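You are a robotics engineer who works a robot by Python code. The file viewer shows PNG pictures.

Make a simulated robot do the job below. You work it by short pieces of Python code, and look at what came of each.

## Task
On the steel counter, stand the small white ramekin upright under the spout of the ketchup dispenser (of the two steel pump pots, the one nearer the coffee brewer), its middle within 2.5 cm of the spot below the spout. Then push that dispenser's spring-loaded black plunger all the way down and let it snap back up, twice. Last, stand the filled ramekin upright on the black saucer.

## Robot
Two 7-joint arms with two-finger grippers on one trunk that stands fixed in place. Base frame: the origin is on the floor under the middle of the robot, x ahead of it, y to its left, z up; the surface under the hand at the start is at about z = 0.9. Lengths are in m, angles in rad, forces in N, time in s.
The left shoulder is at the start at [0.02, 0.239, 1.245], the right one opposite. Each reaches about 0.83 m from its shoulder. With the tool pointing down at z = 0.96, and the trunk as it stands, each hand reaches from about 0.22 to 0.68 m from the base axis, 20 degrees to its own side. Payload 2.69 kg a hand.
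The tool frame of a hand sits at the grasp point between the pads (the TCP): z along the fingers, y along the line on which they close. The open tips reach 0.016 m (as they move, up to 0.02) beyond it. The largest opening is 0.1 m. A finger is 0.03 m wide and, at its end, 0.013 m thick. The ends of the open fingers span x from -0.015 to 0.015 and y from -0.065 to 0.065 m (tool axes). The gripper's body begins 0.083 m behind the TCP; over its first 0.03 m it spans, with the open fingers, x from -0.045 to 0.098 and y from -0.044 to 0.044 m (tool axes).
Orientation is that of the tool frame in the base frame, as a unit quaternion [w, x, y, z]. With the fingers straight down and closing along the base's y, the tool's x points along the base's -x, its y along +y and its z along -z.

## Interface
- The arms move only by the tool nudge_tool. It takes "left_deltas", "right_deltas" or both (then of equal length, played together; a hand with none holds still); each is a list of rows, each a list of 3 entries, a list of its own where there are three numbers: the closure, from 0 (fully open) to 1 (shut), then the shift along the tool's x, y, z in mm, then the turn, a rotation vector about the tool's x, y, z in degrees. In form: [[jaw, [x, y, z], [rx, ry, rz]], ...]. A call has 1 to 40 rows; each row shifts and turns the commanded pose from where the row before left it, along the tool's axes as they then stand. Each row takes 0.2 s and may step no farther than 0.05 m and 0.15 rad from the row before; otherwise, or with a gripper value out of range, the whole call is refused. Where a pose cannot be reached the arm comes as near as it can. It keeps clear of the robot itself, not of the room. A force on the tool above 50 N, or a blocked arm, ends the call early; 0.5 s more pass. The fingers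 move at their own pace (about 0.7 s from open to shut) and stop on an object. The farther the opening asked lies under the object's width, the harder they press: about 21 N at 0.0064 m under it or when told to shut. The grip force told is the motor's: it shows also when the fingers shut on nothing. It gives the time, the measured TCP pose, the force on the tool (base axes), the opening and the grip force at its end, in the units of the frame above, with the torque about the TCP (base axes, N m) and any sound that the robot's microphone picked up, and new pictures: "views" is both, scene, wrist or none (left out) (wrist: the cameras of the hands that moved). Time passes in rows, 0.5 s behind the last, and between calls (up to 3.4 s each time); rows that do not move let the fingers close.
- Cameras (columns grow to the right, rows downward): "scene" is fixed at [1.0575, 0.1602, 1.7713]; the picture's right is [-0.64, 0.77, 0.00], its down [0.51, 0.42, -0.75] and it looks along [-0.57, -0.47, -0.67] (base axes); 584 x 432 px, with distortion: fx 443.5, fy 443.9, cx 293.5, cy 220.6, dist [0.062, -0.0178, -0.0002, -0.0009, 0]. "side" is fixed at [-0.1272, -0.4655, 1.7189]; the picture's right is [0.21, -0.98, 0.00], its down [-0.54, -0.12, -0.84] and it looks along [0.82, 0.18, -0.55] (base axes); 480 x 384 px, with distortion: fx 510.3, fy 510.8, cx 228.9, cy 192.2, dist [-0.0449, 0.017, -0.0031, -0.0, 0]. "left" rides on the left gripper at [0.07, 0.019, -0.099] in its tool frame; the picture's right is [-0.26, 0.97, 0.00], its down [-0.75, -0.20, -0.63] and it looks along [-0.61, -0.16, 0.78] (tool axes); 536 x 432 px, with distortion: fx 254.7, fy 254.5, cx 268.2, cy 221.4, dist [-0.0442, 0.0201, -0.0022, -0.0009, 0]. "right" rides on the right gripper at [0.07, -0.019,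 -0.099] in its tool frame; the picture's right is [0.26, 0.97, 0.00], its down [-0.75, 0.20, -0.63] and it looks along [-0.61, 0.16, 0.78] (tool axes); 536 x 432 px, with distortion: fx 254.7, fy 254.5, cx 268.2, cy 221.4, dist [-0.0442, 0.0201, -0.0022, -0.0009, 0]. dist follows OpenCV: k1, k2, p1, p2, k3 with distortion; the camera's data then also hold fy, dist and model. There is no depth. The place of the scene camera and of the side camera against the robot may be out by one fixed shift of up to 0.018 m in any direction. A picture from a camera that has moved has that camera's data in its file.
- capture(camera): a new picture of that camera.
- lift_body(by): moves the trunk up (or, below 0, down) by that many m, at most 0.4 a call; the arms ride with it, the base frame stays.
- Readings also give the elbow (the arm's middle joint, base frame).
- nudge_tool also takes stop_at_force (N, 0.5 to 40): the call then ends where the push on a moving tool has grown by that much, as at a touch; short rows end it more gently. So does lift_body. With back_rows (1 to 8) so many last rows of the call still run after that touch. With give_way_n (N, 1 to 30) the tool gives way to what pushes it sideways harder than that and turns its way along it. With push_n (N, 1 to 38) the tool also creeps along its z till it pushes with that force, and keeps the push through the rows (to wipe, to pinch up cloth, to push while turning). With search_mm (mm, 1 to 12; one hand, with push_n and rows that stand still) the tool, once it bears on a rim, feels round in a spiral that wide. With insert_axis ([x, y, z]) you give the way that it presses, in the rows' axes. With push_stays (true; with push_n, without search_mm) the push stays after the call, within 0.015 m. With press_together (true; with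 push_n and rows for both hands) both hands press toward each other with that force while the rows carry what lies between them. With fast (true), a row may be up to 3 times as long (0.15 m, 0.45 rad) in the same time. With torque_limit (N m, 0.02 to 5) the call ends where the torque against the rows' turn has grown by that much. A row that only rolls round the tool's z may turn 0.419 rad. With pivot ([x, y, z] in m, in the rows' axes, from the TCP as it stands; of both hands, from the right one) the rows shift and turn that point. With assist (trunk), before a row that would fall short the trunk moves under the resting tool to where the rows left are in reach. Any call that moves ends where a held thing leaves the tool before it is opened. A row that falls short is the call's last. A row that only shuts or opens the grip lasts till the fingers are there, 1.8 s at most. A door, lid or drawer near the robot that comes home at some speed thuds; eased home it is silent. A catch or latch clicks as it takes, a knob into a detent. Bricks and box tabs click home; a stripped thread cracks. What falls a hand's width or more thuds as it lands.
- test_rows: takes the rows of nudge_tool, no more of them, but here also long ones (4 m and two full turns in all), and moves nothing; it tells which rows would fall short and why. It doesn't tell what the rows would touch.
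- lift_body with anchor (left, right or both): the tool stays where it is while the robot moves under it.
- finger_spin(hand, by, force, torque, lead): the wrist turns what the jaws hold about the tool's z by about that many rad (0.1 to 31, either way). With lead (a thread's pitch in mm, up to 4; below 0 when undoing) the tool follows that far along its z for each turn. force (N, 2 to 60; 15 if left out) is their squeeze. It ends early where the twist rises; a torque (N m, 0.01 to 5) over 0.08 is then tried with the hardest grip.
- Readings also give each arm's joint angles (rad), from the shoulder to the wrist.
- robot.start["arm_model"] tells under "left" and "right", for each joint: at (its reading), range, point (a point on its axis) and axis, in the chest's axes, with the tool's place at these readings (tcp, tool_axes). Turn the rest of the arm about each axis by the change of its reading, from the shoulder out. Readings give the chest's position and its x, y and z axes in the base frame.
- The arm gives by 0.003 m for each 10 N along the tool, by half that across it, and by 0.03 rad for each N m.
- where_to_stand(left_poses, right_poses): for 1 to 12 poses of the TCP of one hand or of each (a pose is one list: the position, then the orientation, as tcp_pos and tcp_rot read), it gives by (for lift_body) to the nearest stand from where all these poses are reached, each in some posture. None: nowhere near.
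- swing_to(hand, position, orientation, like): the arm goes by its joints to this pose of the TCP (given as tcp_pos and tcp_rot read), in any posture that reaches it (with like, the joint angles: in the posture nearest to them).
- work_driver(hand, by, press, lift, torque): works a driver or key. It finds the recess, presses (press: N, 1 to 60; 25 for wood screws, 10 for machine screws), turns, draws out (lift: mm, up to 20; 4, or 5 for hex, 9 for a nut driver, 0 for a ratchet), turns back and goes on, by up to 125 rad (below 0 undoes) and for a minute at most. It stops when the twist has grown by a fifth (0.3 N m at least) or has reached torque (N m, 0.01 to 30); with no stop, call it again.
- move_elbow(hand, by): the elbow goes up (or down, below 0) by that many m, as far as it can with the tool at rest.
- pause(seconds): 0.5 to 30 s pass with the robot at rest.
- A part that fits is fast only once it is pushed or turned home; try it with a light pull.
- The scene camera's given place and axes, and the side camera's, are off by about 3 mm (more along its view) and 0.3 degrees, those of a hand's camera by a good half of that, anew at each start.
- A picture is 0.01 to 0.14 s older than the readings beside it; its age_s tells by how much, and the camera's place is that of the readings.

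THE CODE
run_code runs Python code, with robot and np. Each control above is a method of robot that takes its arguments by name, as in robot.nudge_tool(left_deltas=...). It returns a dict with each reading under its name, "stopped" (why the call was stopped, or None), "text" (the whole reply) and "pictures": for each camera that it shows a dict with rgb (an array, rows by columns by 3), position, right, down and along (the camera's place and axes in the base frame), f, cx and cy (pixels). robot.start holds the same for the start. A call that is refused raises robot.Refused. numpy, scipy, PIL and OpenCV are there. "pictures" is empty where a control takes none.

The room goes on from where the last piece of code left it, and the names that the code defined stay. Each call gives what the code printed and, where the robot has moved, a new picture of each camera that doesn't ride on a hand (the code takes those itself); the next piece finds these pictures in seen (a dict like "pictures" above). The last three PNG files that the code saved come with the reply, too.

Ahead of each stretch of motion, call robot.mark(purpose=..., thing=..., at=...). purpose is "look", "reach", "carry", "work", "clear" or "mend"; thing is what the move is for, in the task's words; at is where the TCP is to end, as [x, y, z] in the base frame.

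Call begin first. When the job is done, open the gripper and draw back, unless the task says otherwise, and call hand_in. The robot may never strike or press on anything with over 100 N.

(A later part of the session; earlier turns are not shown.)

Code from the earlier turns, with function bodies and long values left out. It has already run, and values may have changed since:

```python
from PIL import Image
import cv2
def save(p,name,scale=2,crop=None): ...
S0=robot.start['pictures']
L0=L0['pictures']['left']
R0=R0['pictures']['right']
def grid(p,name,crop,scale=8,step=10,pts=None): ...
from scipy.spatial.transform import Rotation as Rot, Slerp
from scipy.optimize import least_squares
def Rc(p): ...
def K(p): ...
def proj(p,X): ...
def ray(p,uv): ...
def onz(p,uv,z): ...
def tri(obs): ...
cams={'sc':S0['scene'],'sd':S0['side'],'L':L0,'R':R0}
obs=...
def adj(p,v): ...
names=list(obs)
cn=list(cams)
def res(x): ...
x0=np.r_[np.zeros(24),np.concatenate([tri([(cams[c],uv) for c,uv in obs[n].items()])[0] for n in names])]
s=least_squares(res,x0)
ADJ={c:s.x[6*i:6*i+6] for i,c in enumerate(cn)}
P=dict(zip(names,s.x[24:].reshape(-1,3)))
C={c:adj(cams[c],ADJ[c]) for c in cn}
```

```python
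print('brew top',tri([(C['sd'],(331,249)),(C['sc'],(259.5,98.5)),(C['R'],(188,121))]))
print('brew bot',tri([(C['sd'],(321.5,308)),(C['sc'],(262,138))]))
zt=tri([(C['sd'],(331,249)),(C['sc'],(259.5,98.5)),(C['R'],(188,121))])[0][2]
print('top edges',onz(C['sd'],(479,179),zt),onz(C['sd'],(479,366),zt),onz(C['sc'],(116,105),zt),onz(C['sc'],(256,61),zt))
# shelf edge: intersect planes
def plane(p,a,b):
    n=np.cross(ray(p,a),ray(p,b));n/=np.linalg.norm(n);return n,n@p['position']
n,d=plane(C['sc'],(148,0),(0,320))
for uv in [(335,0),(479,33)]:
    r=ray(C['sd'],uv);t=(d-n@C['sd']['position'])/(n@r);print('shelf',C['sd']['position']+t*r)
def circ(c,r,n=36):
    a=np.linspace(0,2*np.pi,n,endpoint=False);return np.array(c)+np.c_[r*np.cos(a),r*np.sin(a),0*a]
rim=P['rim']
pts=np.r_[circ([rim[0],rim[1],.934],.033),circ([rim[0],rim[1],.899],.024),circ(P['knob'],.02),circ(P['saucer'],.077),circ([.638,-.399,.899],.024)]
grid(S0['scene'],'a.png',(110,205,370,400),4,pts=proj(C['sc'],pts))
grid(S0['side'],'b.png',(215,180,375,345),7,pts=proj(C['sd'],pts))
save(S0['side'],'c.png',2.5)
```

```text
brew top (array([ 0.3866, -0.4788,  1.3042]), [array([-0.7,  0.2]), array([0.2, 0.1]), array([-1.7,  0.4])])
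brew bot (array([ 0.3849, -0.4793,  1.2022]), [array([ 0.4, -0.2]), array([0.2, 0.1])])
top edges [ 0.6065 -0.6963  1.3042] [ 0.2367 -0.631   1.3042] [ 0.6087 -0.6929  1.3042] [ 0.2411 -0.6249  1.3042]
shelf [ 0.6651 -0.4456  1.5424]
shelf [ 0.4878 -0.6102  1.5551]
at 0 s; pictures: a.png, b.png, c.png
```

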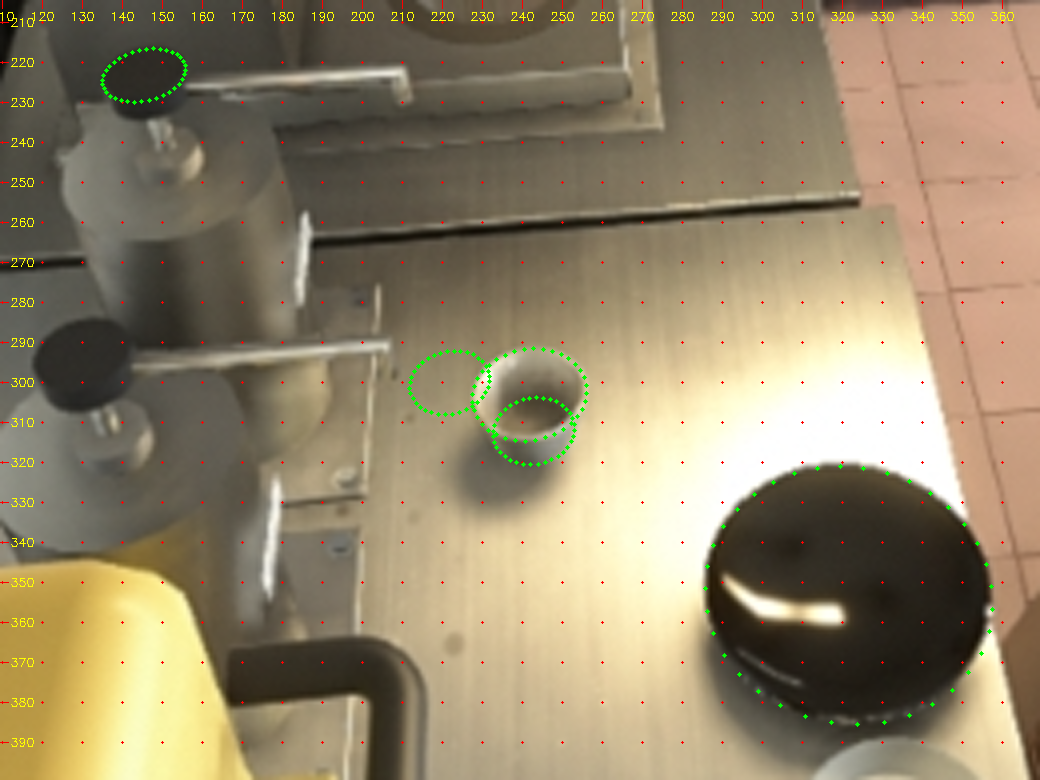

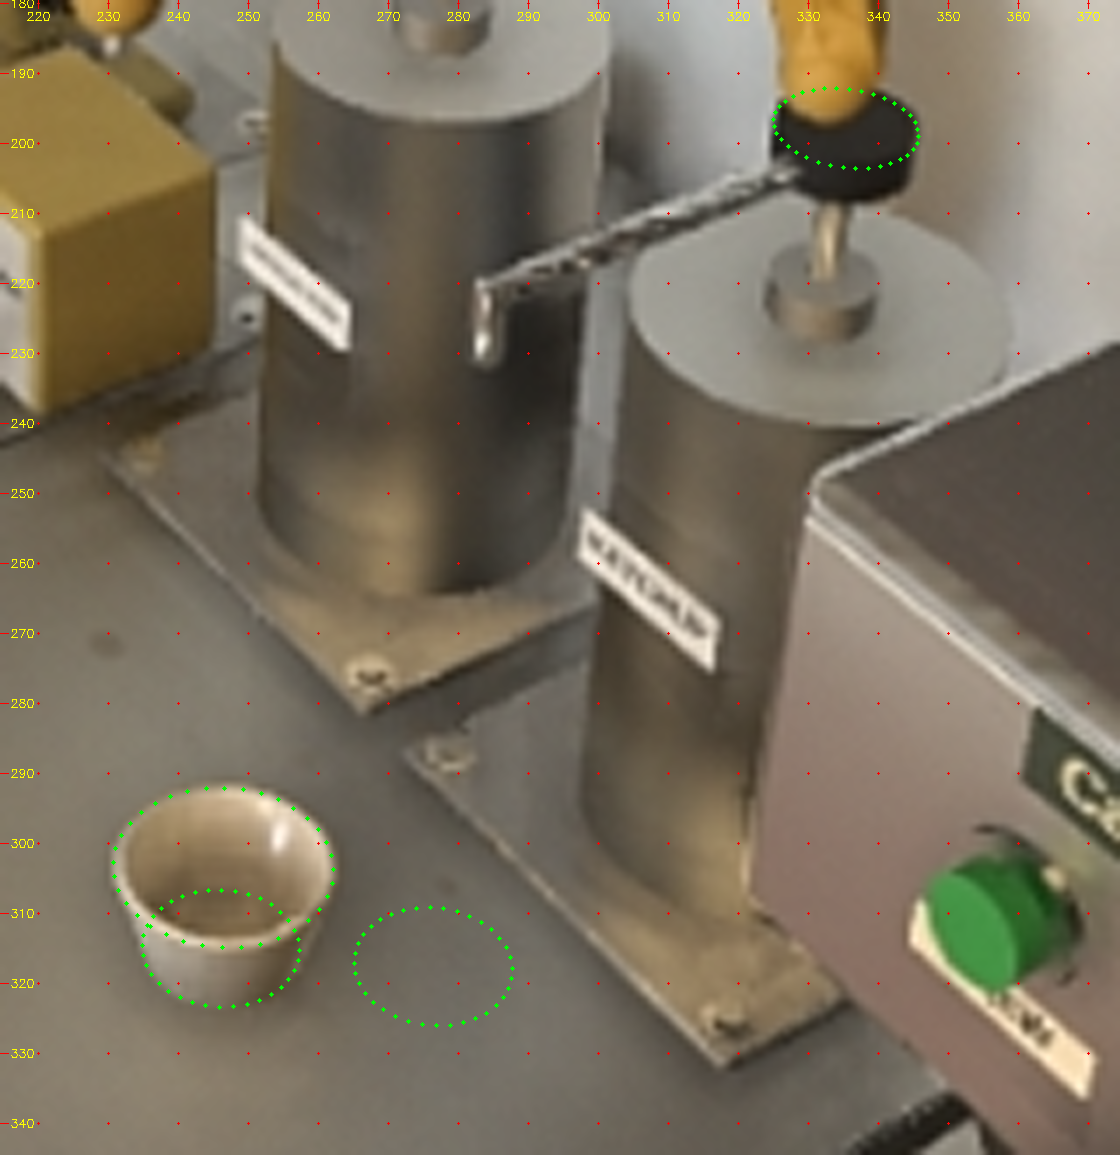

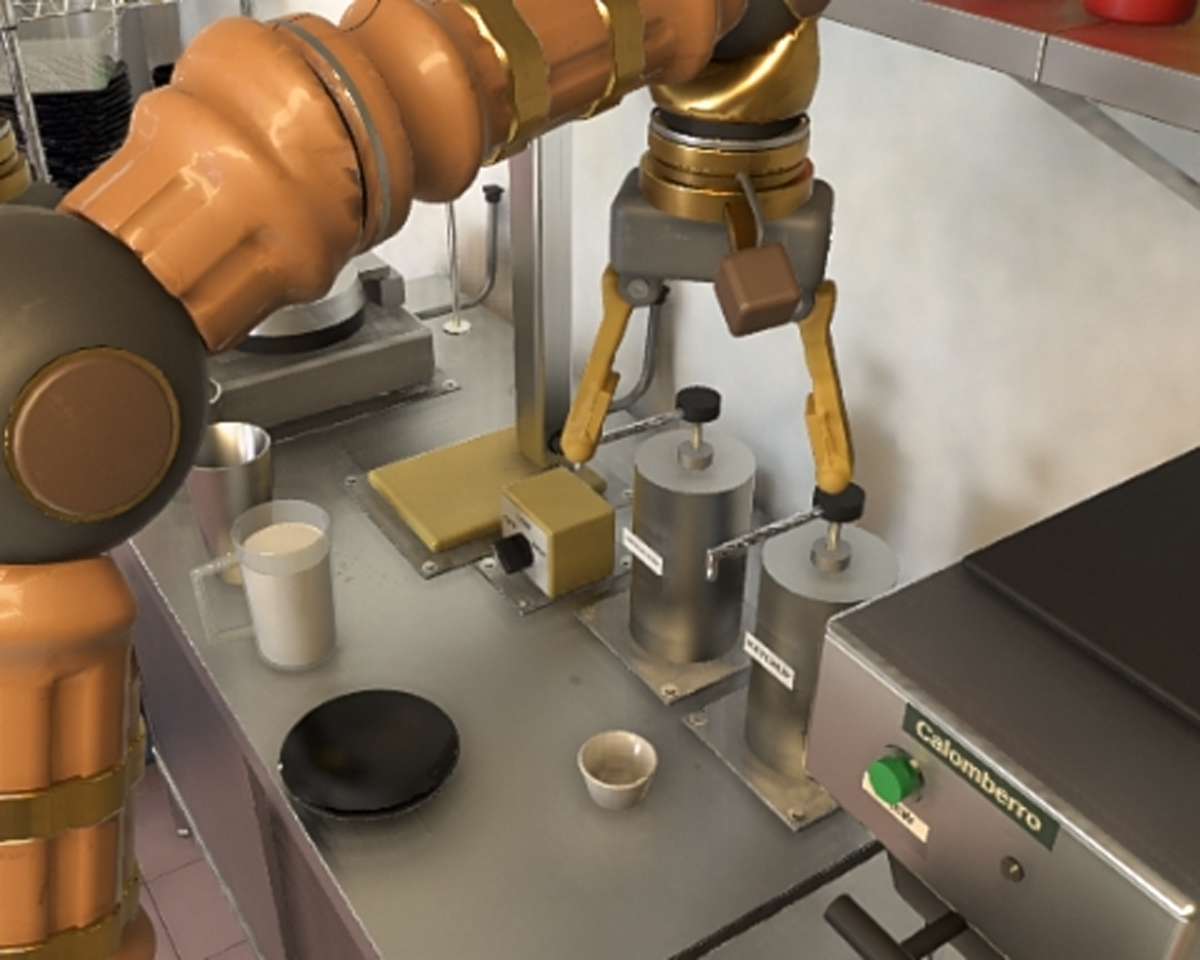

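```python
st=robot.start
def Rq(q): return Rot.from_quat([q[1],q[2],q[3],q[0]])
def qof(R): x=R.as_quat(); return [x[3],x[0],x[1],x[2]]
tp=np.array(st['right_tcp_pos']);tR=Rq(st['right_tcp_rot'])
print(proj(C['sd'],[tp+tR.apply([0,s*.057,.008]) for s in (1,-1)]), proj(C['sc'],[tp+tR.apply([0,s*.057,.008]) for s in (1,-1)]))
AM=st['arm_model']['right']
def fk(q,state=None,side='right'):
    state=state or st; A=st['arm_model'][side]
    R=np.eye(3);t=np.zeros(3);pts=[]
    for i in range(7):
        p=np.array(A['point'][i]);a=np.array(A['axis'][i]);a=a/np.linalg.norm(a)
        pts.append(R@p+t)
        Ri=Rot.from_rotvec(a*(q[i]-A['at'][i])).as_matrix()
        t=R@(p-Ri@p)+t;R=R@Ri
    pts.append(R@np.array(A['tcp'])+t)
    Cx=np.array(state['chest axes']).T;c=np.array(state['chest position'])
    return np.array(pts)@Cx.T+c, Cx@R@np.array(A['tool_axes']).T
print(fk(st['right_joint angles']))
def ori(head,tilt,roll=0):
    return Rot.from_euler('z',head,degrees=True)*Rot.from_euler('y',180-tilt,degrees=True)*Rot.from_euler('z',roll,degrees=True)
def rows_from(p0,R0_,poses):
    rows=[];p=np.array(p0);R=R0_
    for j,pp,RR in poses:
        rows.append([float(j),[float(v) for v in R.inv().apply(np.array(pp)-p)*1000],[float(v) for v in np.degrees((R.inv()*RR).as_rotvec())]]);p=np.array(pp);R=RR
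    return rows
G=ori(-30,35)
poses=[(0,[.46,-.35,1.36],ori(-8,10)),(0,[.54,-.29,1.2],ori(-20,25)),(0,[.58,-.305,1.0],G),(0,[.631,-.334,.922],G),(0,[.638,-.399,.922],G),(0,[.58,-.36,1.0],G),(0,[.57,-.34,1.15],ori(-30,45)),(0,[.62,-.40,1.25],ori(-30,55)),(0,[.726,-.488,1.2],ori(-30,60)),(0,[.726,-.488,1.14],ori(-30,60))]
r=robot.test_rows(right_deltas=rows_from(tp,tR,poses));print(r)
```

```text
[[234.3888 171.1724]
 [333.2239 182.5248]] [[306.8109  65.4317]
 [263.3337  50.9363]]
(array([[ 0.0186, -0.1701,  1.2464],
       [ 0.0186, -0.2391,  1.2464],
       [ 0.0363, -0.24  ,  1.3415],
       [ 0.1015, -0.2587,  1.5588],
       [ 0.1789, -0.3056,  1.6008],
       [ 0.3469, -0.415 ,  1.628 ],
       [ 0.3477, -0.4148,  1.5729],
       [ 0.3501, -0.4142,  1.423 ]]), array([[-0.9999, -0.0007,  0.0152],
       [-0.0006,  1.    ,  0.0039],
       [-0.0152,  0.0039, -0.9999]]))
{'stopped': None, 'text': 'every row is in reach', 'every row is in reach': '', 'pictures': {}}
at 0 s; pictures: scene, side
```

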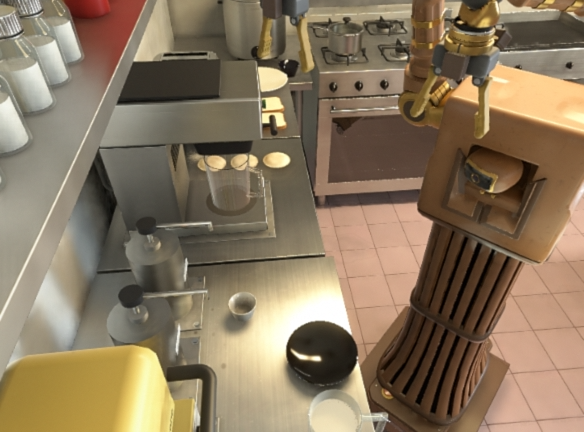

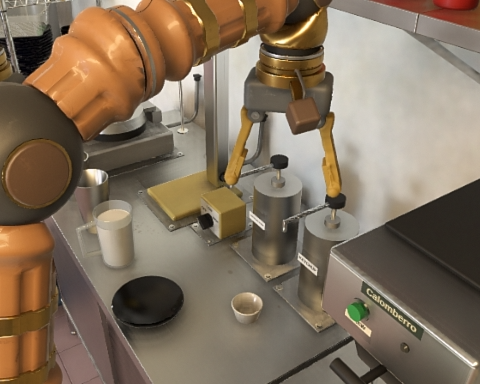

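```python
from scipy.interpolate import CubicSpline, PchipInterpolator
def path(start,wps,step=.03,rstep=.1,jaw=None):
    """start/wps: (jaw,pos,Rot). smooth spline, eased"""
    W=[start]+list(wps)
    Ps=np.array([w[1] for w in W],float)
    seg=[max(np.linalg.norm(Ps[i+1]-Ps[i])/step,(W[i][2].inv()*W[i+1][2]).magnitude()/rstep,1e-3) for i in range(len(W)-1)]
    s=np.r_[0,np.cumsum(seg)]
    sp=CubicSpline(s,Ps,bc_type='natural') if len(W)>2 else (lambda u:Ps[0]+(Ps[1]-Ps[0])*u/s[-1])
    sl=Slerp(s,Rot.concatenate([w[2] for w in W]))
    n=int(np.ceil(s[-1]))+2
    v=np.minimum(np.minimum(np.arange(n)+1,n-np.arange(n)),3.);u=np.minimum(np.cumsum(v)/v.sum()*s[-1],s[-1])
    return [(float(np.interp(x,s,[w[0] for w in W])) if jaw is None else jaw,np.array(sp(x)),sl(x)) for x in u]
OFF=Rot.from_euler('y',.018)
def fk2(q,state=None):
    p,R=fk(q,state);return OFF.apply(p),OFF*Rot.from_matrix(R)
lo,hi=np.array(AM['range']).T
def ik(q,p,R):
    q0=np.clip(np.array(q),lo+1e-3,hi-1e-3)
    def f(x):
        pp,RR=fk2(x);return np.r_[(pp[-1]-p)*100,(RR*R.inv()).as_rotvec()*20,(x-q0)*.1]
    return least_squares(f,q0,bounds=(lo,hi)).x
bc=np.array([.386,-.479]);e1=np.array([.711,-.703]);e2=np.array([-.703,-.711])
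def dbrew(X):
    d=X[:2]-bc;a=d@e1;b=d@e2
    return np.linalg.norm([max(-a,0,a-.4),max(-b,0,b-.21),max(X[2]-1.31,0)])
def armclear(pp):
    pts=np.concatenate([np.linspace(pp[i],pp[i+1],8) for i in range(1,7)]);return min(dbrew(x) for x in pts)
def sim(q,poses,every=2):
    for i,(j,p,R) in enumerate(poses):
        q=ik(q,p,R);pp,_=fk2(q)
        if i%every==0 or i==len(poses)-1: print(p.round(3),q.round(2),'elb',pp[3].round(2),'clr %.3f err %.3f'%(armclear(pp),np.linalg.norm(pp[-1]-p)))
    return q
G=ori(-35,35);zg=G.apply([0,0,1])
grasp=P['rim']+.005*zg
pre=grasp-.09*zg
cur=(0.,tp,tR)
p1=path(cur,[(0,[.48,-.335,1.29],ori(-16,16)),(0,[.545,-.29,1.12],ori(-30,30)),(0,pre,G)])
q=sim(st['right_joint angles'],p1)
spot=np.array([.638,-.399,.934])+.005*zg
p2=path(p1[-1],[(0,grasp,G)])+path((0,grasp,G),[(0,spot,G)]);q=sim(q,p2)
PR=ori(-25,55)
p3=path(p2[-1],[(0,spot-.07*zg,G),(1,[.565,-.36,1.12],ori(-30,45)),(1,[.61,-.41,1.24],ori(-27,52)),(1,[.715,-.483,1.21],PR),(1,[.715,-.483,1.145],PR)]);q=sim(q,p3)
print(robot.test_rows(right_deltas=rows_from(tp,tR,p1))['text'])
```

```text
[ 0.382 -0.409  1.41 ] [ 2.96 -0.   -0.59  1.3   0.13 -1.66 -0.56] elb [ 0.13 -0.25  1.56] clr 0.122 err 0.000
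[ 0.413 -0.387  1.379] [ 2.93 -0.07 -0.57  1.42  0.21 -1.48 -0.46] elb [ 0.14 -0.23  1.55] clr 0.118 err 0.000
[ 0.447 -0.362  1.339] [ 2.9  -0.14 -0.53  1.54  0.31 -1.27 -0.36] elb [ 0.15 -0.21  1.55] clr 0.135 err 0.000
[ 0.477 -0.338  1.295] [ 2.85 -0.21 -0.49  1.65  0.41 -1.05 -0.27] elb [ 0.16 -0.19  1.54] clr 0.167 err 0.000
[ 0.501 -0.316  1.246] [ 2.78 -0.28 -0.44  1.75  0.5  -0.84 -0.2 ] elb [ 0.18 -0.16  1.53] clr 0.195 err 0.000
[ 0.52  -0.3    1.193] [ 2.7  -0.34 -0.39  1.83  0.6  -0.62 -0.14] elb [ 0.2  -0.14  1.51] clr 0.219 err 0.000
[ 0.539 -0.291  1.138] [ 2.58 -0.37 -0.34  1.86  0.69 -0.4  -0.08] elb [ 0.23 -0.13  1.48] clr 0.239 err 0.000
[ 0.559 -0.292  1.084] [ 2.43 -0.37 -0.32  1.83  0.75 -0.24 -0.04] elb [ 0.27 -0.13  1.45] clr 0.250 err 0.000
[ 0.58  -0.301  1.03 ] [ 2.25 -0.35 -0.34  1.73  0.79 -0.12 -0.  ] elb [ 0.3  -0.14  1.41] clr 0.256 err 0.000
[ 0.591 -0.307  1.004] [ 2.16 -0.35 -0.36  1.67  0.81 -0.08  0.02] elb [ 0.31 -0.14  1.39] clr 0.259 err 0.000
[ 0.595 -0.309  0.998] [ 2.14 -0.34 -0.37  1.65  0.81 -0.08  0.02] elb [ 0.32 -0.14  1.38] clr 0.259 err 0.000
[ 0.613 -0.321  0.967] [ 2.02 -0.3  -0.4   1.53  0.81 -0.08  0.03] elb [ 0.34 -0.15  1.35] clr 0.259 err 0.000
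[ 0.63  -0.334  0.936] [ 1.9  -0.27 -0.46  1.39  0.81 -0.1   0.05] elb [ 0.35 -0.17  1.32] clr 0.259 err 0.000
[ 0.634 -0.343  0.93 ] [ 1.87 -0.24 -0.47  1.36  0.8  -0.11  0.04] elb [ 0.35 -0.17  1.31] clr 0.254 err 0.000
[ 0.638 -0.379  0.93 ] [ 1.87 -0.14 -0.45  1.31  0.77 -0.11 -0.02] elb [ 0.36 -0.21  1.31] clr 0.227 err 0.000
[ 0.64  -0.401  0.93 ] [ 1.86 -0.08 -0.44  1.28  0.75 -0.11 -0.05] elb [ 0.36 -0.23  1.31] clr 0.211 err 0.000
[ 0.636 -0.397  0.938] [ 1.89 -0.09 -0.43  1.32  0.75 -0.1  -0.05] elb [ 0.36 -0.22  1.32] clr 0.210 err 0.000
[ 0.613 -0.381  0.977] [ 2.05 -0.12 -0.38  1.51  0.73 -0.06 -0.08] elb [ 0.34 -0.21  1.36] clr 0.210 err 0.000
[ 0.589 -0.366  1.026] [ 2.24 -0.13 -0.3   1.72  0.69  0.06 -0.11] elb [ 0.31 -0.21  1.42] clr 0.205 err 0.000
[ 0.571 -0.359  1.081] [ 2.41 -0.13 -0.26  1.88  0.65  0.13 -0.14] elb [ 0.28 -0.21  1.46] clr 0.199 err 0.000
[ 0.565 -0.363  1.14 ] [ 2.56 -0.14 -0.27  1.94  0.61  0.11 -0.16] elb [ 0.25 -0.2   1.49] clr 0.190 err 0.000
[ 0.575 -0.379  1.198] [ 2.65 -0.14 -0.33  1.88  0.58  0.02 -0.2 ] elb [ 0.22 -0.2   1.51] clr 0.178 err 0.000
[ 0.607 -0.407  1.238] [ 2.63 -0.1  -0.39  1.72  0.55 -0.07 -0.23] elb [ 0.23 -0.22  1.51] clr 0.170 err 0.000
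[ 0.658 -0.445  1.248] [ 2.49 -0.01 -0.45  1.45  0.53 -0.17 -0.23] elb [ 0.26 -0.25  1.48] clr 0.173 err 0.000
[ 0.705 -0.477  1.225] [ 2.31  0.08 -0.46  1.18  0.52 -0.22 -0.23] elb [ 0.3  -0.28  1.44] clr 0.164 err 0.000
[ 0.719 -0.485  1.176] [ 2.2   0.14 -0.4   1.13  0.52 -0.13 -0.26] elb [ 0.32 -0.3   1.41] clr 0.148 err 0.000
[ 0.715 -0.483  1.145] [ 2.18  0.16 -0.34  1.17  0.51 -0.05 -0.29] elb [ 0.32 -0.3   1.4 ] clr 0.141 err 0.000
right hand would fall short: row 16 (row 16: the arm would meet the robot's body; short by 0.007 m and 0.0 rad; another posture of the arm reaches the last pose; with assist the robot looks for a place from which the rows are in reach)
at 0 s; pictures: scene, side
```

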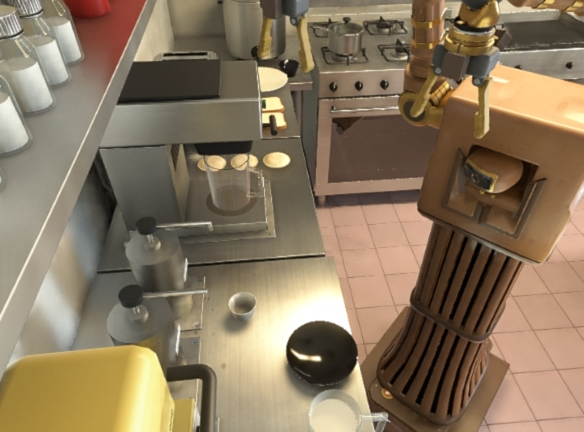

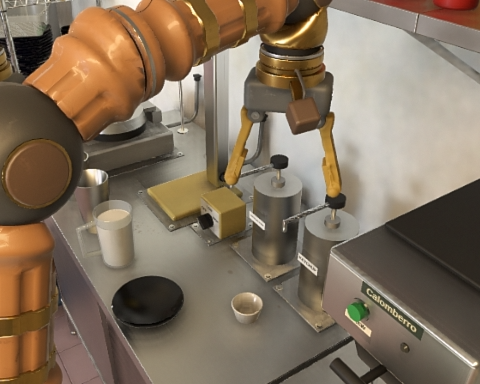

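```python
for head,tilt,hs in [(-15,28,10),(-20,28,15),(-25,28,20),(-10,28,25),(-15,28,35)]:
    G=ori(head,tilt);zg=G.apply([0,0,1]);grasp=P['rim']+.005*zg;pre=grasp-.09*zg;spot=np.array([.638,-.399,.934])+.005*zg
    GS=ori(hs,tilt);PR=ori(-22,48)
    seq=[(0,[.48,-.35,1.29],ori(head/2,tilt/2)),(0,[.55,-.32,1.12],ori(head*.9,tilt*.9)),(0,pre,G),(0,grasp,G),(0,spot,G),(0,spot-.08*zg,G),(1,[.57,-.38,1.12],ori(head,35)),(1,[.61,-.42,1.24],ori(-22,44)),(1,[.715,-.483,1.21],PR),(1,[.715,-.483,1.145],PR),(1,[.715,-.483,1.21],PR),(1,[.61,-.42,1.24],ori(-22,44)),(1,[.57,-.38,1.12],ori(head,35)),(0,spot-.08*zg,G),(0,spot,G),(0,spot+[-.01,.02,.05],G),(0,[.607,-.122,.99],GS),(0,[.607,-.122,.935],GS),(0,np.array([.607,-.122,.935])-.12*GS.apply([0,0,1]),GS)]
    print(head,tilt,hs,robot.test_rows(right_deltas=rows_from(tp,tR,seq))['text'])
    if head==-15: sim(st['right_joint angles'],seq,1)
```

```text
-15 28 10 every row is in reach
Traceback (most recent call last):
  File "code8", line 6, in <module>
    if head==-15: sim(st['right_joint angles'],seq,1)
                  ~~~^^^^^^^^^^^^^^^^^^^^^^^^^^^^^^^^
  File "code7", line 31, in sim
    if i%every==0 or i==len(poses)-1: print(p.round(3),q.round(2),'elb',pp[3].round(2),'clr %.3f err %.3f'%(armclear(pp),np.linalg.norm(pp[-1]-p)))
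                                            ^^^^^^^
AttributeError: 'list' object has no attribute 'round'. Did you mean: 'count'?
at 0 s; pictures: scene, side
```

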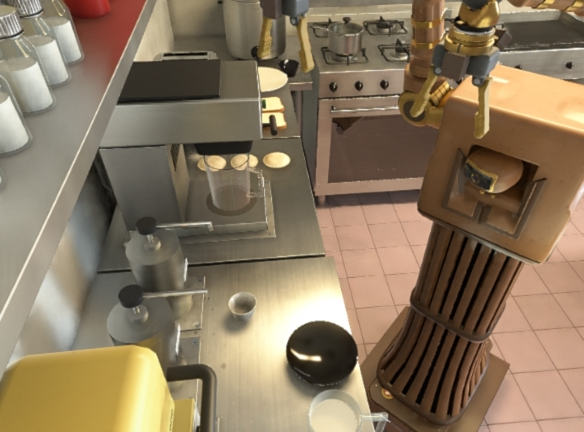

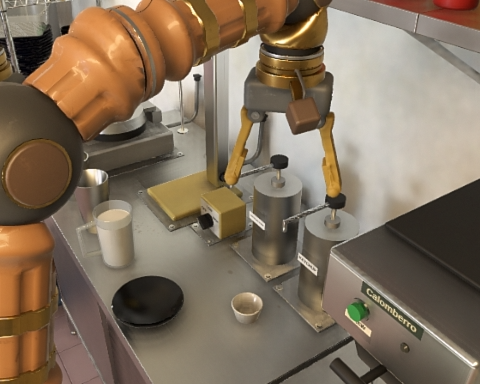

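```python
for head,tilt,hs in [(-15,28,10),(-20,28,15),(-20,28,30)]:
    G=ori(head,tilt);zg=G.apply([0,0,1]);grasp=P['rim']+.005*zg;pre=grasp-.09*zg;spot=np.array([.638,-.399,.934])+.005*zg
    GS=ori(hs,tilt);PR=ori(-22,48)
    p1=path(cur,[(0,[.48,-.355,1.29],ori(head/2,tilt/2)),(0,[.55,-.325,1.12],ori(head*.9,tilt*.9)),(0,pre,G)])
    rest=[(0,grasp,G),(0,spot,G)]+path((0,spot,G),[(0,spot+[-.01,.03,.05],G),(0,[.607,-.14,.99],GS),(0,[.607,-.122,.935],GS)])+[(0,np.array([.607,-.122,.935])-.12*GS.apply([0,0,1]),GS)]
    print(head,tilt,hs,len(p1+rest),robot.test_rows(right_deltas=rows_from(tp,tR,p1+rest))['text'])
    if hs==15: sim(st['right_joint angles'],p1+rest,3)
sim(st['right_joint angles'],[(j,np.array(p),R) for j,p,R in seq],1)
```

```text
-15 28 10 35 right hand would fall short: row 32 (row 32: the arm would meet the other arm; short by 0.026 m and 0.0 rad; another posture of the arm reaches the last pose; with assist the robot looks for a place from which the rows are in reach)
-20 28 15 35 every row is in reach
[ 0.383 -0.41   1.41 ] [ 2.95 -0.   -0.59  1.3   0.12 -1.66 -0.56] elb [ 0.13 -0.26  1.56] clr 0.121 err 0.000
[ 0.434 -0.381  1.354] [ 2.9  -0.07 -0.54  1.46  0.24 -1.38 -0.45] elb [ 0.15 -0.23  1.55] clr 0.118 err 0.000
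[ 0.483 -0.353  1.285] [ 2.82 -0.13 -0.48  1.62  0.37 -1.05 -0.36] elb [ 0.17 -0.21  1.54] clr 0.155 err 0.000
[ 0.519 -0.335  1.205] [ 2.7  -0.16 -0.41  1.74  0.48 -0.72 -0.32] elb [ 0.21 -0.2   1.52] clr 0.181 err 0.000
[ 0.55  -0.325  1.12 ] [ 2.53 -0.15 -0.32  1.79  0.59 -0.39 -0.31] elb [ 0.25 -0.2   1.49] clr 0.198 err 0.000
[ 0.583 -0.321  1.037] [ 2.31 -0.1  -0.25  1.69  0.64 -0.2  -0.3 ] elb [ 0.3  -0.21  1.44] clr 0.217 err 0.000
[ 0.634 -0.335  0.93 ] [ 1.94 -0.05 -0.27  1.34  0.66 -0.17 -0.26] elb [ 0.35 -0.23  1.33] clr 0.225 err 0.000
[ 0.635 -0.387  0.955] [ 1.99  0.06 -0.29  1.31  0.62 -0.23 -0.34] elb [ 0.35 -0.27  1.34] clr 0.183 err 0.000
[ 0.622 -0.318  1.014] [ 2.19 -0.02 -0.21  1.51  0.58 -0.22 -0.4 ] elb [ 0.32 -0.24  1.4 ] clr 0.216 err 0.000
[ 0.612 -0.217  1.029] [ 2.27 -0.12 -0.07  1.59  0.54 -0.2  -0.46] elb [ 0.31 -0.2   1.42] clr 0.272 err 0.000
[ 0.607 -0.14   0.99 ] [ 2.18 -0.14  0.08  1.55  0.48 -0.13 -0.56] elb [ 0.32 -0.19  1.4 ] clr 0.299 err 0.000
[ 0.607 -0.122  0.935] [ 2.04 -0.17  0.09  1.47  0.49 -0.06 -0.55] elb [ 0.34 -0.18  1.36] clr 0.303 err 0.000
[ 0.553 -0.137  1.041] [ 2.41 -0.4  -0.1   1.83 -1.65  0.35  1.78] elb [ 0.27 -0.12  1.44] clr 0.326 err 0.000
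-20 28 30 36 every row is in reach
[ 0.48 -0.35  1.29] [ 2.84 -0.13 -0.48  1.62  0.37 -1.07 -0.4 ] elb [ 0.17 -0.21  1.54] clr 0.156 err 0.000
[ 0.55 -0.32  1.12] [ 2.55 -0.11 -0.28  1.8   0.56 -0.37 -0.37] elb [ 0.25 -0.21  1.49] clr 0.196 err 0.000
[ 0.593 -0.324  1.009] [ 2.24 -0.01 -0.19  1.64  0.59 -0.13 -0.38] elb [ 0.32 -0.24  1.42] clr 0.208 err 0.000
[ 0.634 -0.335  0.93 ] [ 1.96  0.02 -0.2   1.34  0.6  -0.15 -0.36] elb [ 0.35 -0.25  1.34] clr 0.211 err 0.000
[ 0.64 -0.4   0.93] [ 1.92  0.16 -0.21  1.23  0.55 -0.21 -0.44] elb [ 0.35 -0.3   1.32] clr 0.159 err 0.000
[ 0.604 -0.39   1.   ] [ 2.18  0.14 -0.23  1.52  0.54 -0.18 -0.46] elb [ 0.32 -0.29  1.4 ] clr 0.153 err 0.000
[ 0.57 -0.38  1.12] [ 2.54  0.09 -0.26  1.8   0.53 -0.13 -0.48] elb [ 0.25 -0.28  1.49] clr 0.146 err 0.000
[ 0.61 -0.42  1.24] [ 2.61 -0.03 -0.43  1.59  0.54 -0.31 -0.34] elb [ 0.23 -0.24  1.51] clr 0.162 err 0.000
[ 0.715 -0.483  1.21 ] [ 2.22  0.13 -0.48  0.99  0.53 -0.43 -0.27] elb [ 0.31 -0.29  1.41] clr 0.157 err 0.000
[ 0.715 -0.483  1.145] [ 2.15  0.17 -0.4   1.06  0.54 -0.28 -0.32] elb [ 0.32 -0.3   1.39] clr 0.140 err 0.000
[ 0.715 -0.483  1.21 ] [ 2.22  0.13 -0.48  0.99  0.52 -0.43 -0.26] elb [ 0.31 -0.3   1.41] clr 0.157 err 0.000
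[ 0.61 -0.42  1.24] [ 2.61 -0.02 -0.42  1.59  0.52 -0.31 -0.31] elb [ 0.23 -0.24  1.51] clr 0.162 err 0.000
[ 0.57 -0.38  1.12] [ 2.55  0.1  -0.25  1.8   0.46 -0.12 -0.42] elb [ 0.25 -0.28  1.49] clr 0.146 err 0.000
[ 0.604 -0.39   1.   ] [ 2.19  0.15 -0.22  1.52  0.47 -0.17 -0.4 ] elb [ 0.32 -0.3   1.4 ] clr 0.152 err 0.000
[ 0.64 -0.4   0.93] [ 1.92  0.18 -0.19  1.23  0.48 -0.21 -0.38] elb [ 0.35 -0.3   1.32] clr 0.157 err 0.000
[ 0.63 -0.38  0.98] [ 2.08  0.11 -0.22  1.38  0.49 -0.22 -0.36] elb [ 0.34 -0.28  1.37] clr 0.172 err 0.000
[ 0.607 -0.122  0.99 ] [ 2.18 -0.24  0.04  1.54  0.47 -0.14 -0.38] elb [ 0.32 -0.16  1.4 ] clr 0.330 err 0.000
[ 0.607 -0.122  0.935] [ 2.04 -0.23  0.05  1.48  0.46 -0.05 -0.39] elb [ 0.34 -0.17  1.36] clr 0.318 err 0.000
[ 0.552 -0.132  1.041] [ 2.42 -0.4  -0.06  1.83 -1.73  0.27  1.95] elb [ 0.26 -0.11  1.45] clr 0.338 err 0.000
at 0 s; pictures: scene, side
```

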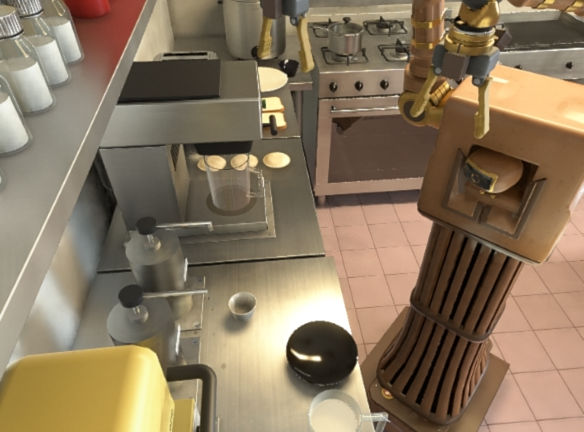

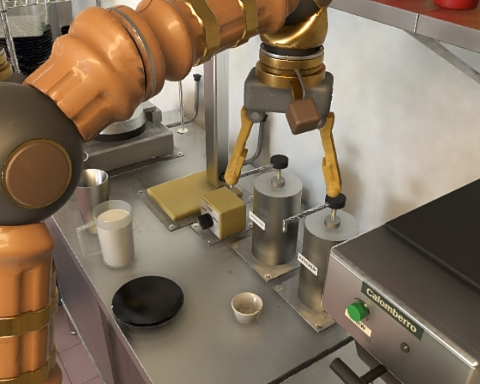

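```python
G=ori(-20,28);zg=G.apply([0,0,1]);grasp=P['rim']+.005*zg;pre=grasp-.085*zg
p1=path(cur,[(0,[.48,-.355,1.29],ori(-10,14)),(0,[.55,-.325,1.12],ori(-18,25)),(0,pre,G)])
def show(r):
    for k in r:
        if k.startswith('right') or k in('t','stopped','chest position') or 'sound' in k: print(k,r[k])
def go(poses,**kw):
    global cur,last
    r=robot.nudge_tool(right_deltas=rows_from(cur[1],cur[2],poses),**kw);last=r
    cur=poses[-1] if not r['stopped'] else (poses[-1][0],np.array(r['right_tcp_pos']),Rq(r['right_tcp_rot']))
    print(r['text']);print('cmd',cur[1],'rot err',np.degrees((Rq(r['right_tcp_rot'])*cur[2].inv()).as_rotvec()))
    return r
t=robot.test_rows(right_deltas=rows_from(tp,tR,p1))['text'];print(t)
if t=='every row is in reach':
    robot.mark(purpose='reach',thing='small white ramekin',at=[float(v) for v in grasp])
    r=go(p1,views='wrist');R1=r['pictures']['right'];save(R1,'a.png',2)
```

```text
every row is in reach
t: 5.2
left_tcp_pos: [0.3601, -0.0638, 1.3925]
left_tcp_rot: [-0.001, -0.001, 1.0, 0.001]
left_wrist_force: [0.0, -0.6, -0.6]
left_torque: [0.01, 0.04, -0.04]
left_opening: 0.0999
left_grip_force: 0.1
left_joint angles: [2.848, -0.232, 0.785, 1.068, -0.063, -1.696, 0.803]
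left_elbow: [0.1296, 0.1452, 1.5347]
right_tcp_pos: [0.5938, -0.322, 1.0035]
right_tcp_rot: [0.237, 0.17, 0.956, -0.042]
right_wrist_force: [-0.7, 0.0, 0.7]
right_torque: [-0.01, -0.01, -0.03]
right_opening: 0.1002
right_grip_force: 0.1
right_joint angles: [2.215, -0.077, -0.234, 1.627, 0.592, -0.145, -0.236]
right_elbow: [0.2952, -0.2212, 1.4138]
right joints allow a turn about the tool's z of: [1.222, -4.363]
trunk travel left (down, up): [-0.472, 0.218]
chest position: [0.0199, -0.0004, 1.2458]
chest axes: [[0.9999, 0.0001, -0.0172], [-0.0001, 1.0, 0.0001], [0.0172, -0.0001, 0.9999]]
cmd [ 0.5961 -0.3217  1.0047] rot err [ 0.0684  0.1411 -0.1624]
at 5 s; pictures: scene, side, a.png
```

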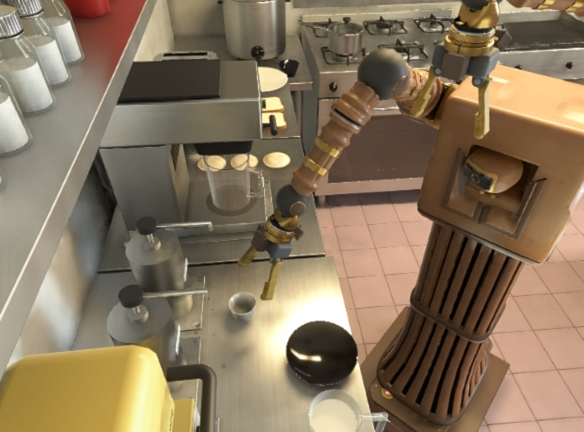

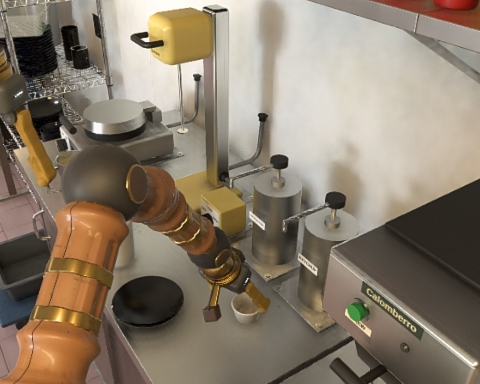

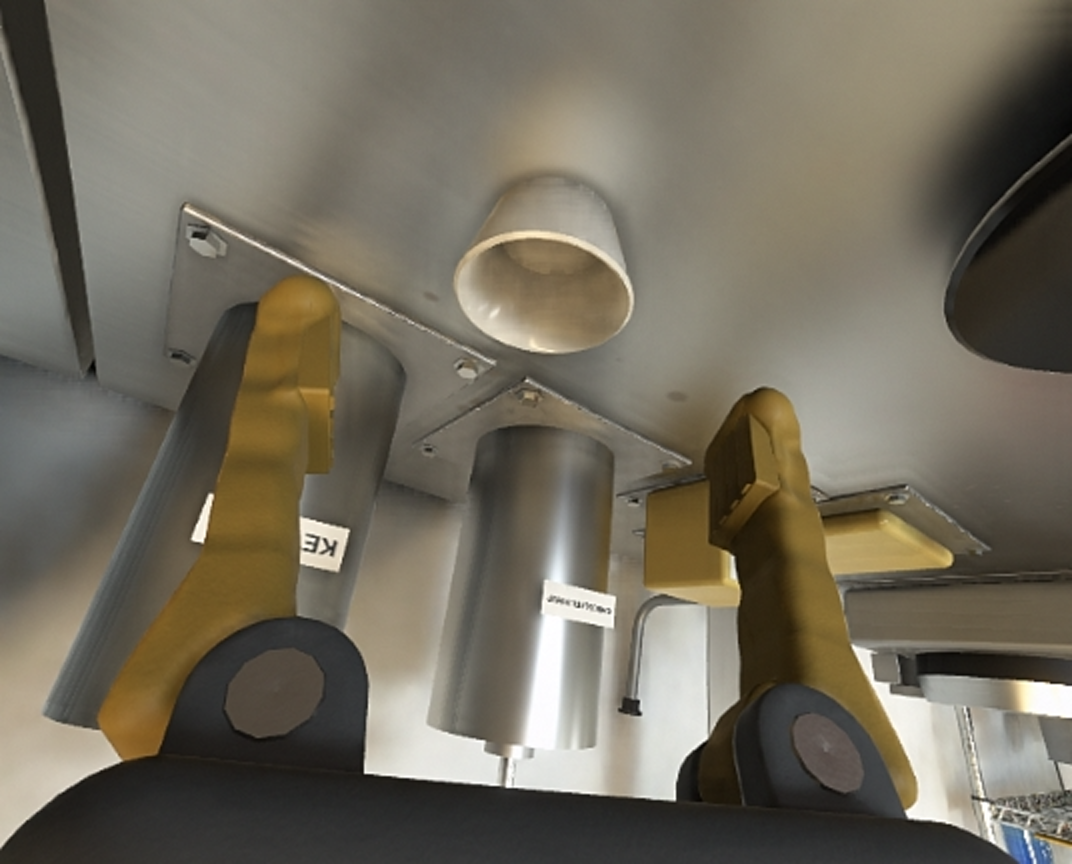

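```python
pts=np.r_[circ([rim[0],rim[1],.934],.033),circ([rim[0],rim[1],.899],.023),[P[k] for k in P]]
grid(R1,'a.png',(80,70,360,250),4,pts=proj(R1,pts))
grid(R1,'b.png',(215,75,330,190),8,pts=proj(R1,pts))
rp=np.array([(454,287),(462,262),(490,238),(535,229),(580,239),(615,263),(634,302),(622,329),(595,346),(555,353),(510,346),(470,320)])/2-.25
for z in (.93,.934,.938,.942):
    X=np.array([onz(R1,u,z) for u in rp])[:,:2]
    s=least_squares(lambda v:np.linalg.norm(X-v[:2],axis=1)-v[2],[.63,-.33,.03]);print(z,s.x,s.fun.std())
new={'screwK1':(207,243),'screwK2':(467,370),'screwM1':(529,398),'screwM2':(675,467),'spot':(677,397),'yscrew':(897,499),'ycorner':(730,584)}
for k,u in new.items():
    u=np.array(u)/2-.25
    print(k,P[k],tri([(R1,u)]+[(C[c],uv) for c,uv in obs[k].items()]),proj(R1,P[k])-u)
```

```text
0.93 [ 0.6394 -0.3337  0.0342] 0.00037868816917579524
0.934 [ 0.6346 -0.3327  0.0331] 0.0003667890908042429
0.938 [ 0.6298 -0.3317  0.0321] 0.0003548900124323832
0.942 [ 0.625  -0.3307  0.031 ] 0.00034299093406098117
screwK1 [ 0.6295 -0.4881  0.9029] (array([ 0.6304, -0.4877,  0.9037]), [array([-2.5, -3.2]), array([0. , 0.2]), array([ 0.2, -0.7]), array([0.3, 0.6])]) [[-3.3357 -4.7903]]
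screwK2 [ 0.725  -0.3915  0.9047] (array([ 0.725 , -0.391 ,  0.9058]), [array([-1. , -1.9]), array([ 0.4, -0.1]), array([ 0. , -0.4]), array([-0. ,  0.7]), array([ 0.1, -0. ])]) [[-1.2764 -2.734 ]]
screwM1 [ 0.7571 -0.3614  0.9031] (array([ 0.7571, -0.3606,  0.9044]), [array([-1.7, -1.6]), array([ 0.1, -0.1]), array([-0.3, -0.7]), array([ 0.2, -0.1]), array([0.3, 0.3])]) [[-2.1945 -2.5251]]
screwM2 [ 0.8519 -0.2643  0.906 ] (array([ 0.8502, -0.263 ,  0.9075]), [array([-2.5, -0.3]), array([-0.8,  0.1]), array([0.5, 0.1]), array([0.1, 0.2])]) [[-3.4592 -0.863 ]]
spot [ 0.7585 -0.2712  0.8987] (array([ 0.7585, -0.2708,  0.8993]), [array([-1.2, -0.8]), array([-0.2, -0.3]), array([ 0.5, -0.1]), array([0. , 0.1]), array([-0.2, -0.1])]) [[-1.496  -1.2621]]
yscrew [ 0.8941 -0.0842  0.9006] (array([ 0.8898, -0.0852,  0.9052]), [array([-0.5, -0.9]), array([-0.3, -0.4]), array([0.3, 0.2]), array([-0.4,  0. ])]) [[-1.6948 -2.7385]]
ycorner [ 0.872  -0.2225  0.9824] (array([ 0.8675, -0.2217,  0.9867]), [array([-2.9, -0.9]), array([-0.5, -0.7]), array([ 0.9, -0.1]), array([-0.1, -0.1])]) [[-4.1636 -3.4259]]
at 5 s; pictures: a.png, b.png
```

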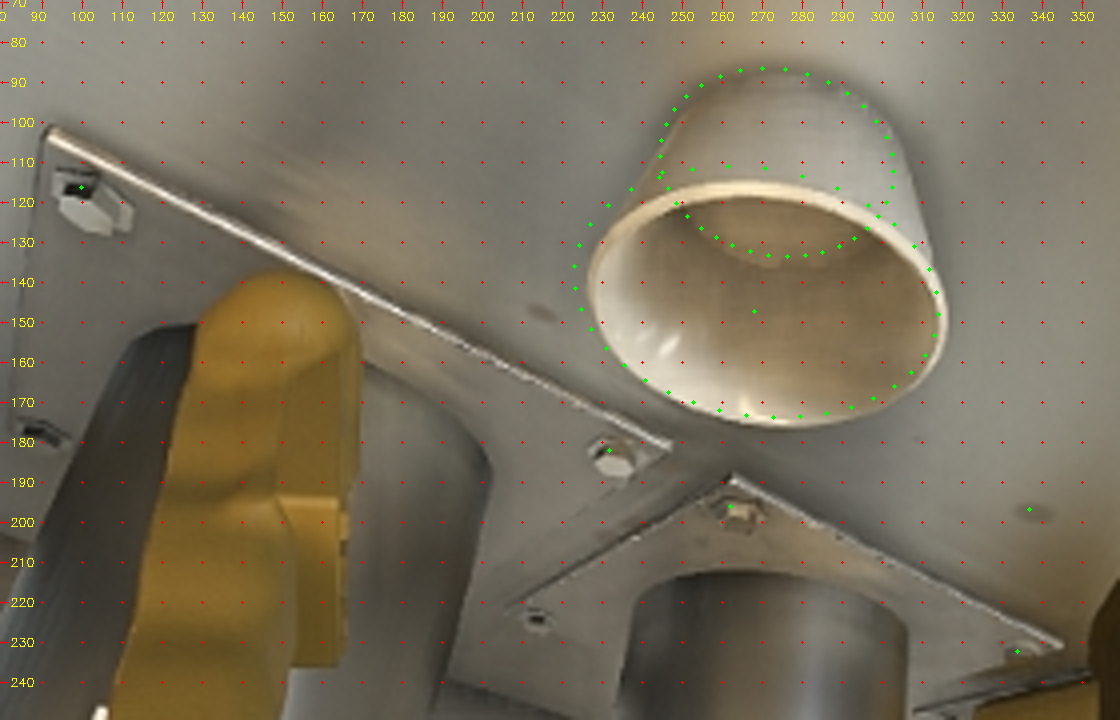

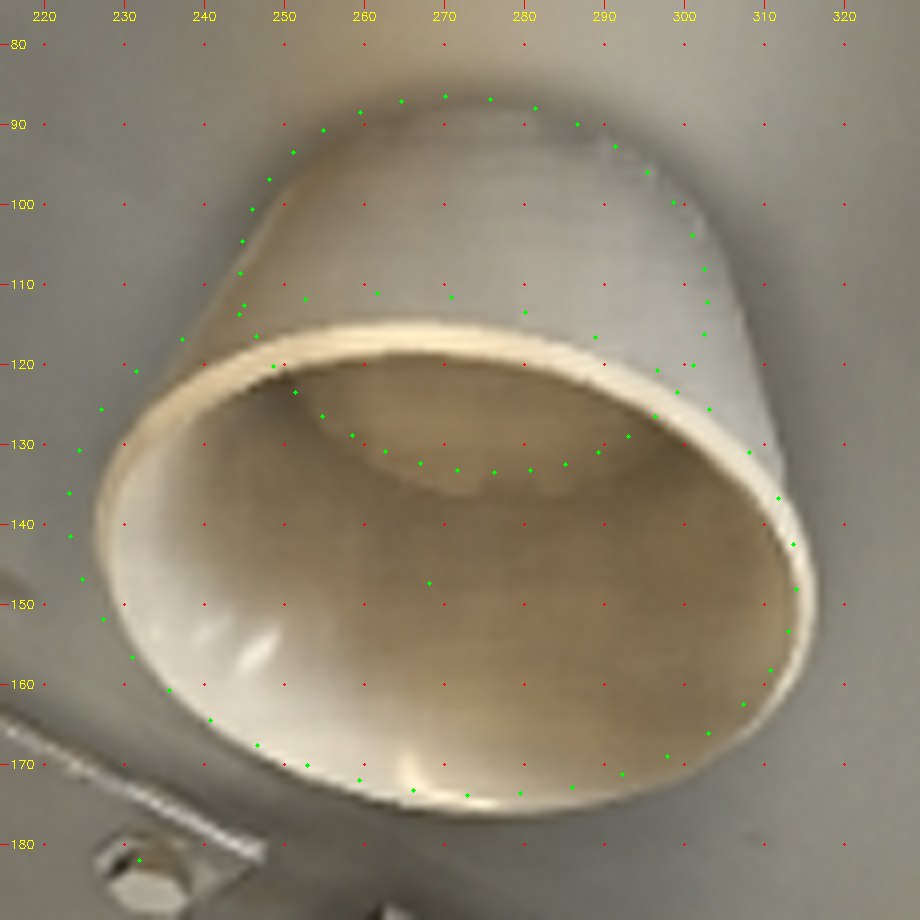

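```python
def sync(j=None):
    global cur
    cur=(cur[0] if j is None else j,np.array(last['right_tcp_pos']),Rq(last['right_tcp_rot']))
rim=np.array([.632,-.333,.936]);grasp=rim+.007*zg
sync()
robot.mark(purpose='reach',thing='small white ramekin',at=[float(v) for v in grasp])
p=path(cur,[(0.05,grasp,G)],step=.02)
p+=[(.45,grasp,G)]
r=go(p,views='wrist');R2=r['pictures']['right'];save(R2,'a.png',2)
```

```text
t: 8.1
left_tcp_pos: [0.3602, -0.0638, 1.3925]
left_tcp_rot: [-0.001, -0.001, 1.0, 0.001]
left_wrist_force: [0.6, 0.3, 0.2]
left_torque: [0.01, 0.01, 0.02]
left_opening: 0.0999
left_grip_force: 0.0
left_joint angles: [2.848, -0.232, 0.785, 1.068, -0.063, -1.696, 0.803]
left_elbow: [0.1296, 0.1452, 1.5347]
right_tcp_pos: [0.6363, -0.3355, 0.9312]
right_tcp_rot: [0.237, 0.167, 0.956, -0.041]
right_wrist_force: [-0.1, 0.3, 0.4]
right_torque: [0.04, 0.02, -0.01]
right_opening: 0.0656
right_grip_force: 21.3
right_joint angles: [1.946, -0.038, -0.262, 1.326, 0.586, -0.176, -0.206]
right_elbow: [0.3295, -0.2334, 1.3387]
right joints allow a turn about the tool's z of: [3.491, -4.189]
trunk travel left (down, up): [-0.472, 0.218]
chest position: [0.02, -0.0004, 1.2458]
chest axes: [[0.9998, 0.0, -0.0174], [0.0, 1.0, 0.0001], [0.0174, -0.0001, 0.9998]]
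cmd [ 0.6351 -0.3341  0.9298] rot err [0.0961 0.1364 0.1933]
at 8 s; pictures: scene, side, a.png
```

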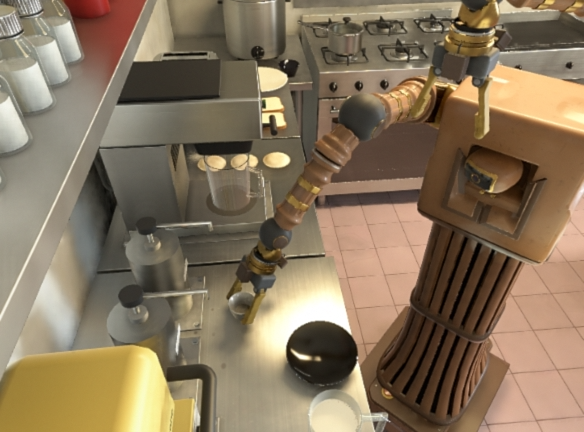

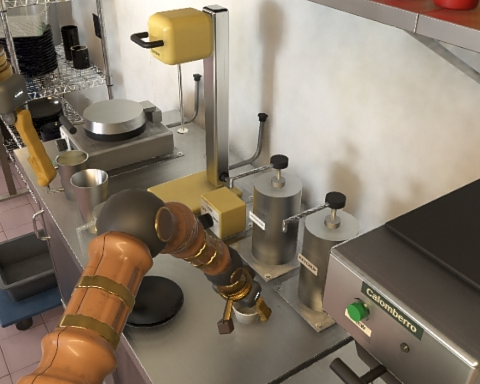

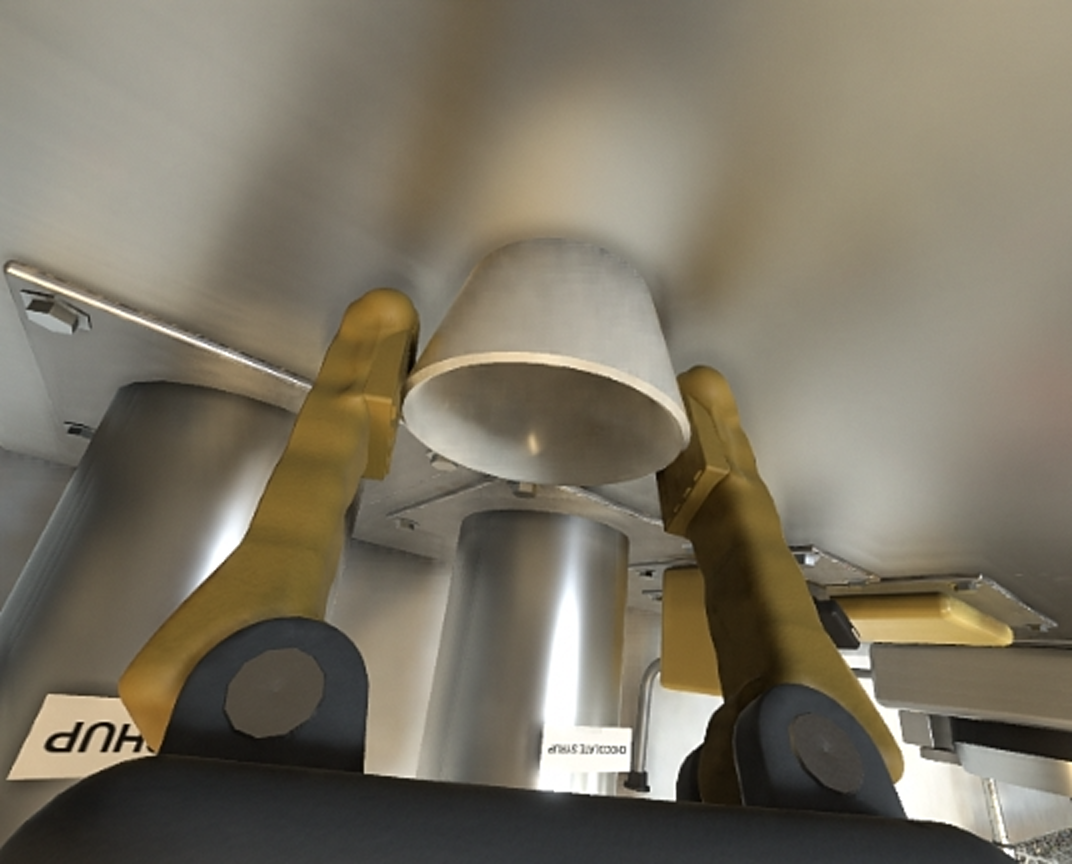

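```python
def fitrim(p,uv,r=.0326,c0=None,tilt=True):
    D=np.array([ray(p,u) for u in uv])
    def f(v):
        n=np.array([v[3],v[4],1]) if tilt else np.array([0,0,1.]);t=((v[:3]-p['position'])@n)/(D@n)
        X=p['position']+D*t[:,None];return np.r_[np.linalg.norm(X-v[:3],axis=1)-r,v[3:]*1e-4]
    s=least_squares(f,np.r_[c0,0,0]);return s.x,s.fun.std()
uv=np.array([(402,400),(412,378),(450,358),(510,351),(570,357),(630,376),(675,402),(691,434),(675,463),(635,480),(580,485),(520,480),(460,462),(418,433)])/2-.25
print(fitrim(R2,uv,c0=rim),fitrim(R2,uv,c0=rim,tilt=False))
c=fitrim(R2,uv,c0=rim,tilt=False)[0][:3]
sync();off=cur[1]-c;print(off)
SP=np.array([.639,-.3975])
place=np.r_[SP+off[:2],cur[1][2]];z_grasp=cur[1][2];Gm=cur[2]
if np.linalg.norm(off)<.012:
    robot.mark(purpose='carry',thing='small white ramekin',at=[float(v) for v in place])
    p=path(cur,[(.45,cur[1]+[0,-.008,.014],Gm),(.45,place+[0,.012,.016],Gm),(.45,place+[0,0,.005],Gm)],step=.015)
    r=go(p,views='wrist');R3=r['pictures']['right'];save(R3,'a.png',2)
```

```text
(array([ 0.6331, -0.3328,  0.9353, -0.0115, -0.0086]), np.float64(0.00024989599117771573)) (array([ 0.6321, -0.3325,  0.9359,  0.    ,  0.    ]), np.float64(0.0004070000318343308))
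[ 0.0042 -0.003  -0.0047]
t: 10.3
left_tcp_pos: [0.3603, -0.0638, 1.3926]
left_tcp_rot: [-0.001, -0.001, 1.0, 0.001]
left_wrist_force: [0.0, 0.8, -0.2]
left_torque: [-0.01, 0.0, 0.0]
left_opening: 0.0999
left_grip_force: 0.0
left_joint angles: [2.848, -0.232, 0.785, 1.068, -0.063, -1.696, 0.803]
left_elbow: [0.1296, 0.1452, 1.5347]
right_tcp_pos: [0.6422, -0.3996, 0.935]
right_tcp_rot: [0.239, 0.17, 0.955, -0.045]
right_wrist_force: [-0.1, 0.2, -0.2]
right_torque: [0.0, -0.02, 0.02]
right_opening: 0.0656
right_grip_force: 20.7
right_joint angles: [1.92, 0.099, -0.276, 1.22, 0.538, -0.236, -0.274]
right_elbow: [0.3304, -0.2788, 1.3276]
right joints allow a turn about the tool's z of: [3.665, -3.84]
trunk travel left (down, up): [-0.472, 0.218]
chest position: [0.02, -0.0004, 1.2458]
chest axes: [[0.9998, 0.0, -0.0174], [0.0, 1.0, 0.0001], [0.0174, -0.0001, 0.9998]]
cmd [ 0.6432 -0.4005  0.9362] rot err [-0.3997 -0.1838 -0.4471]
at 10 s; pictures: scene, side, a.png
```

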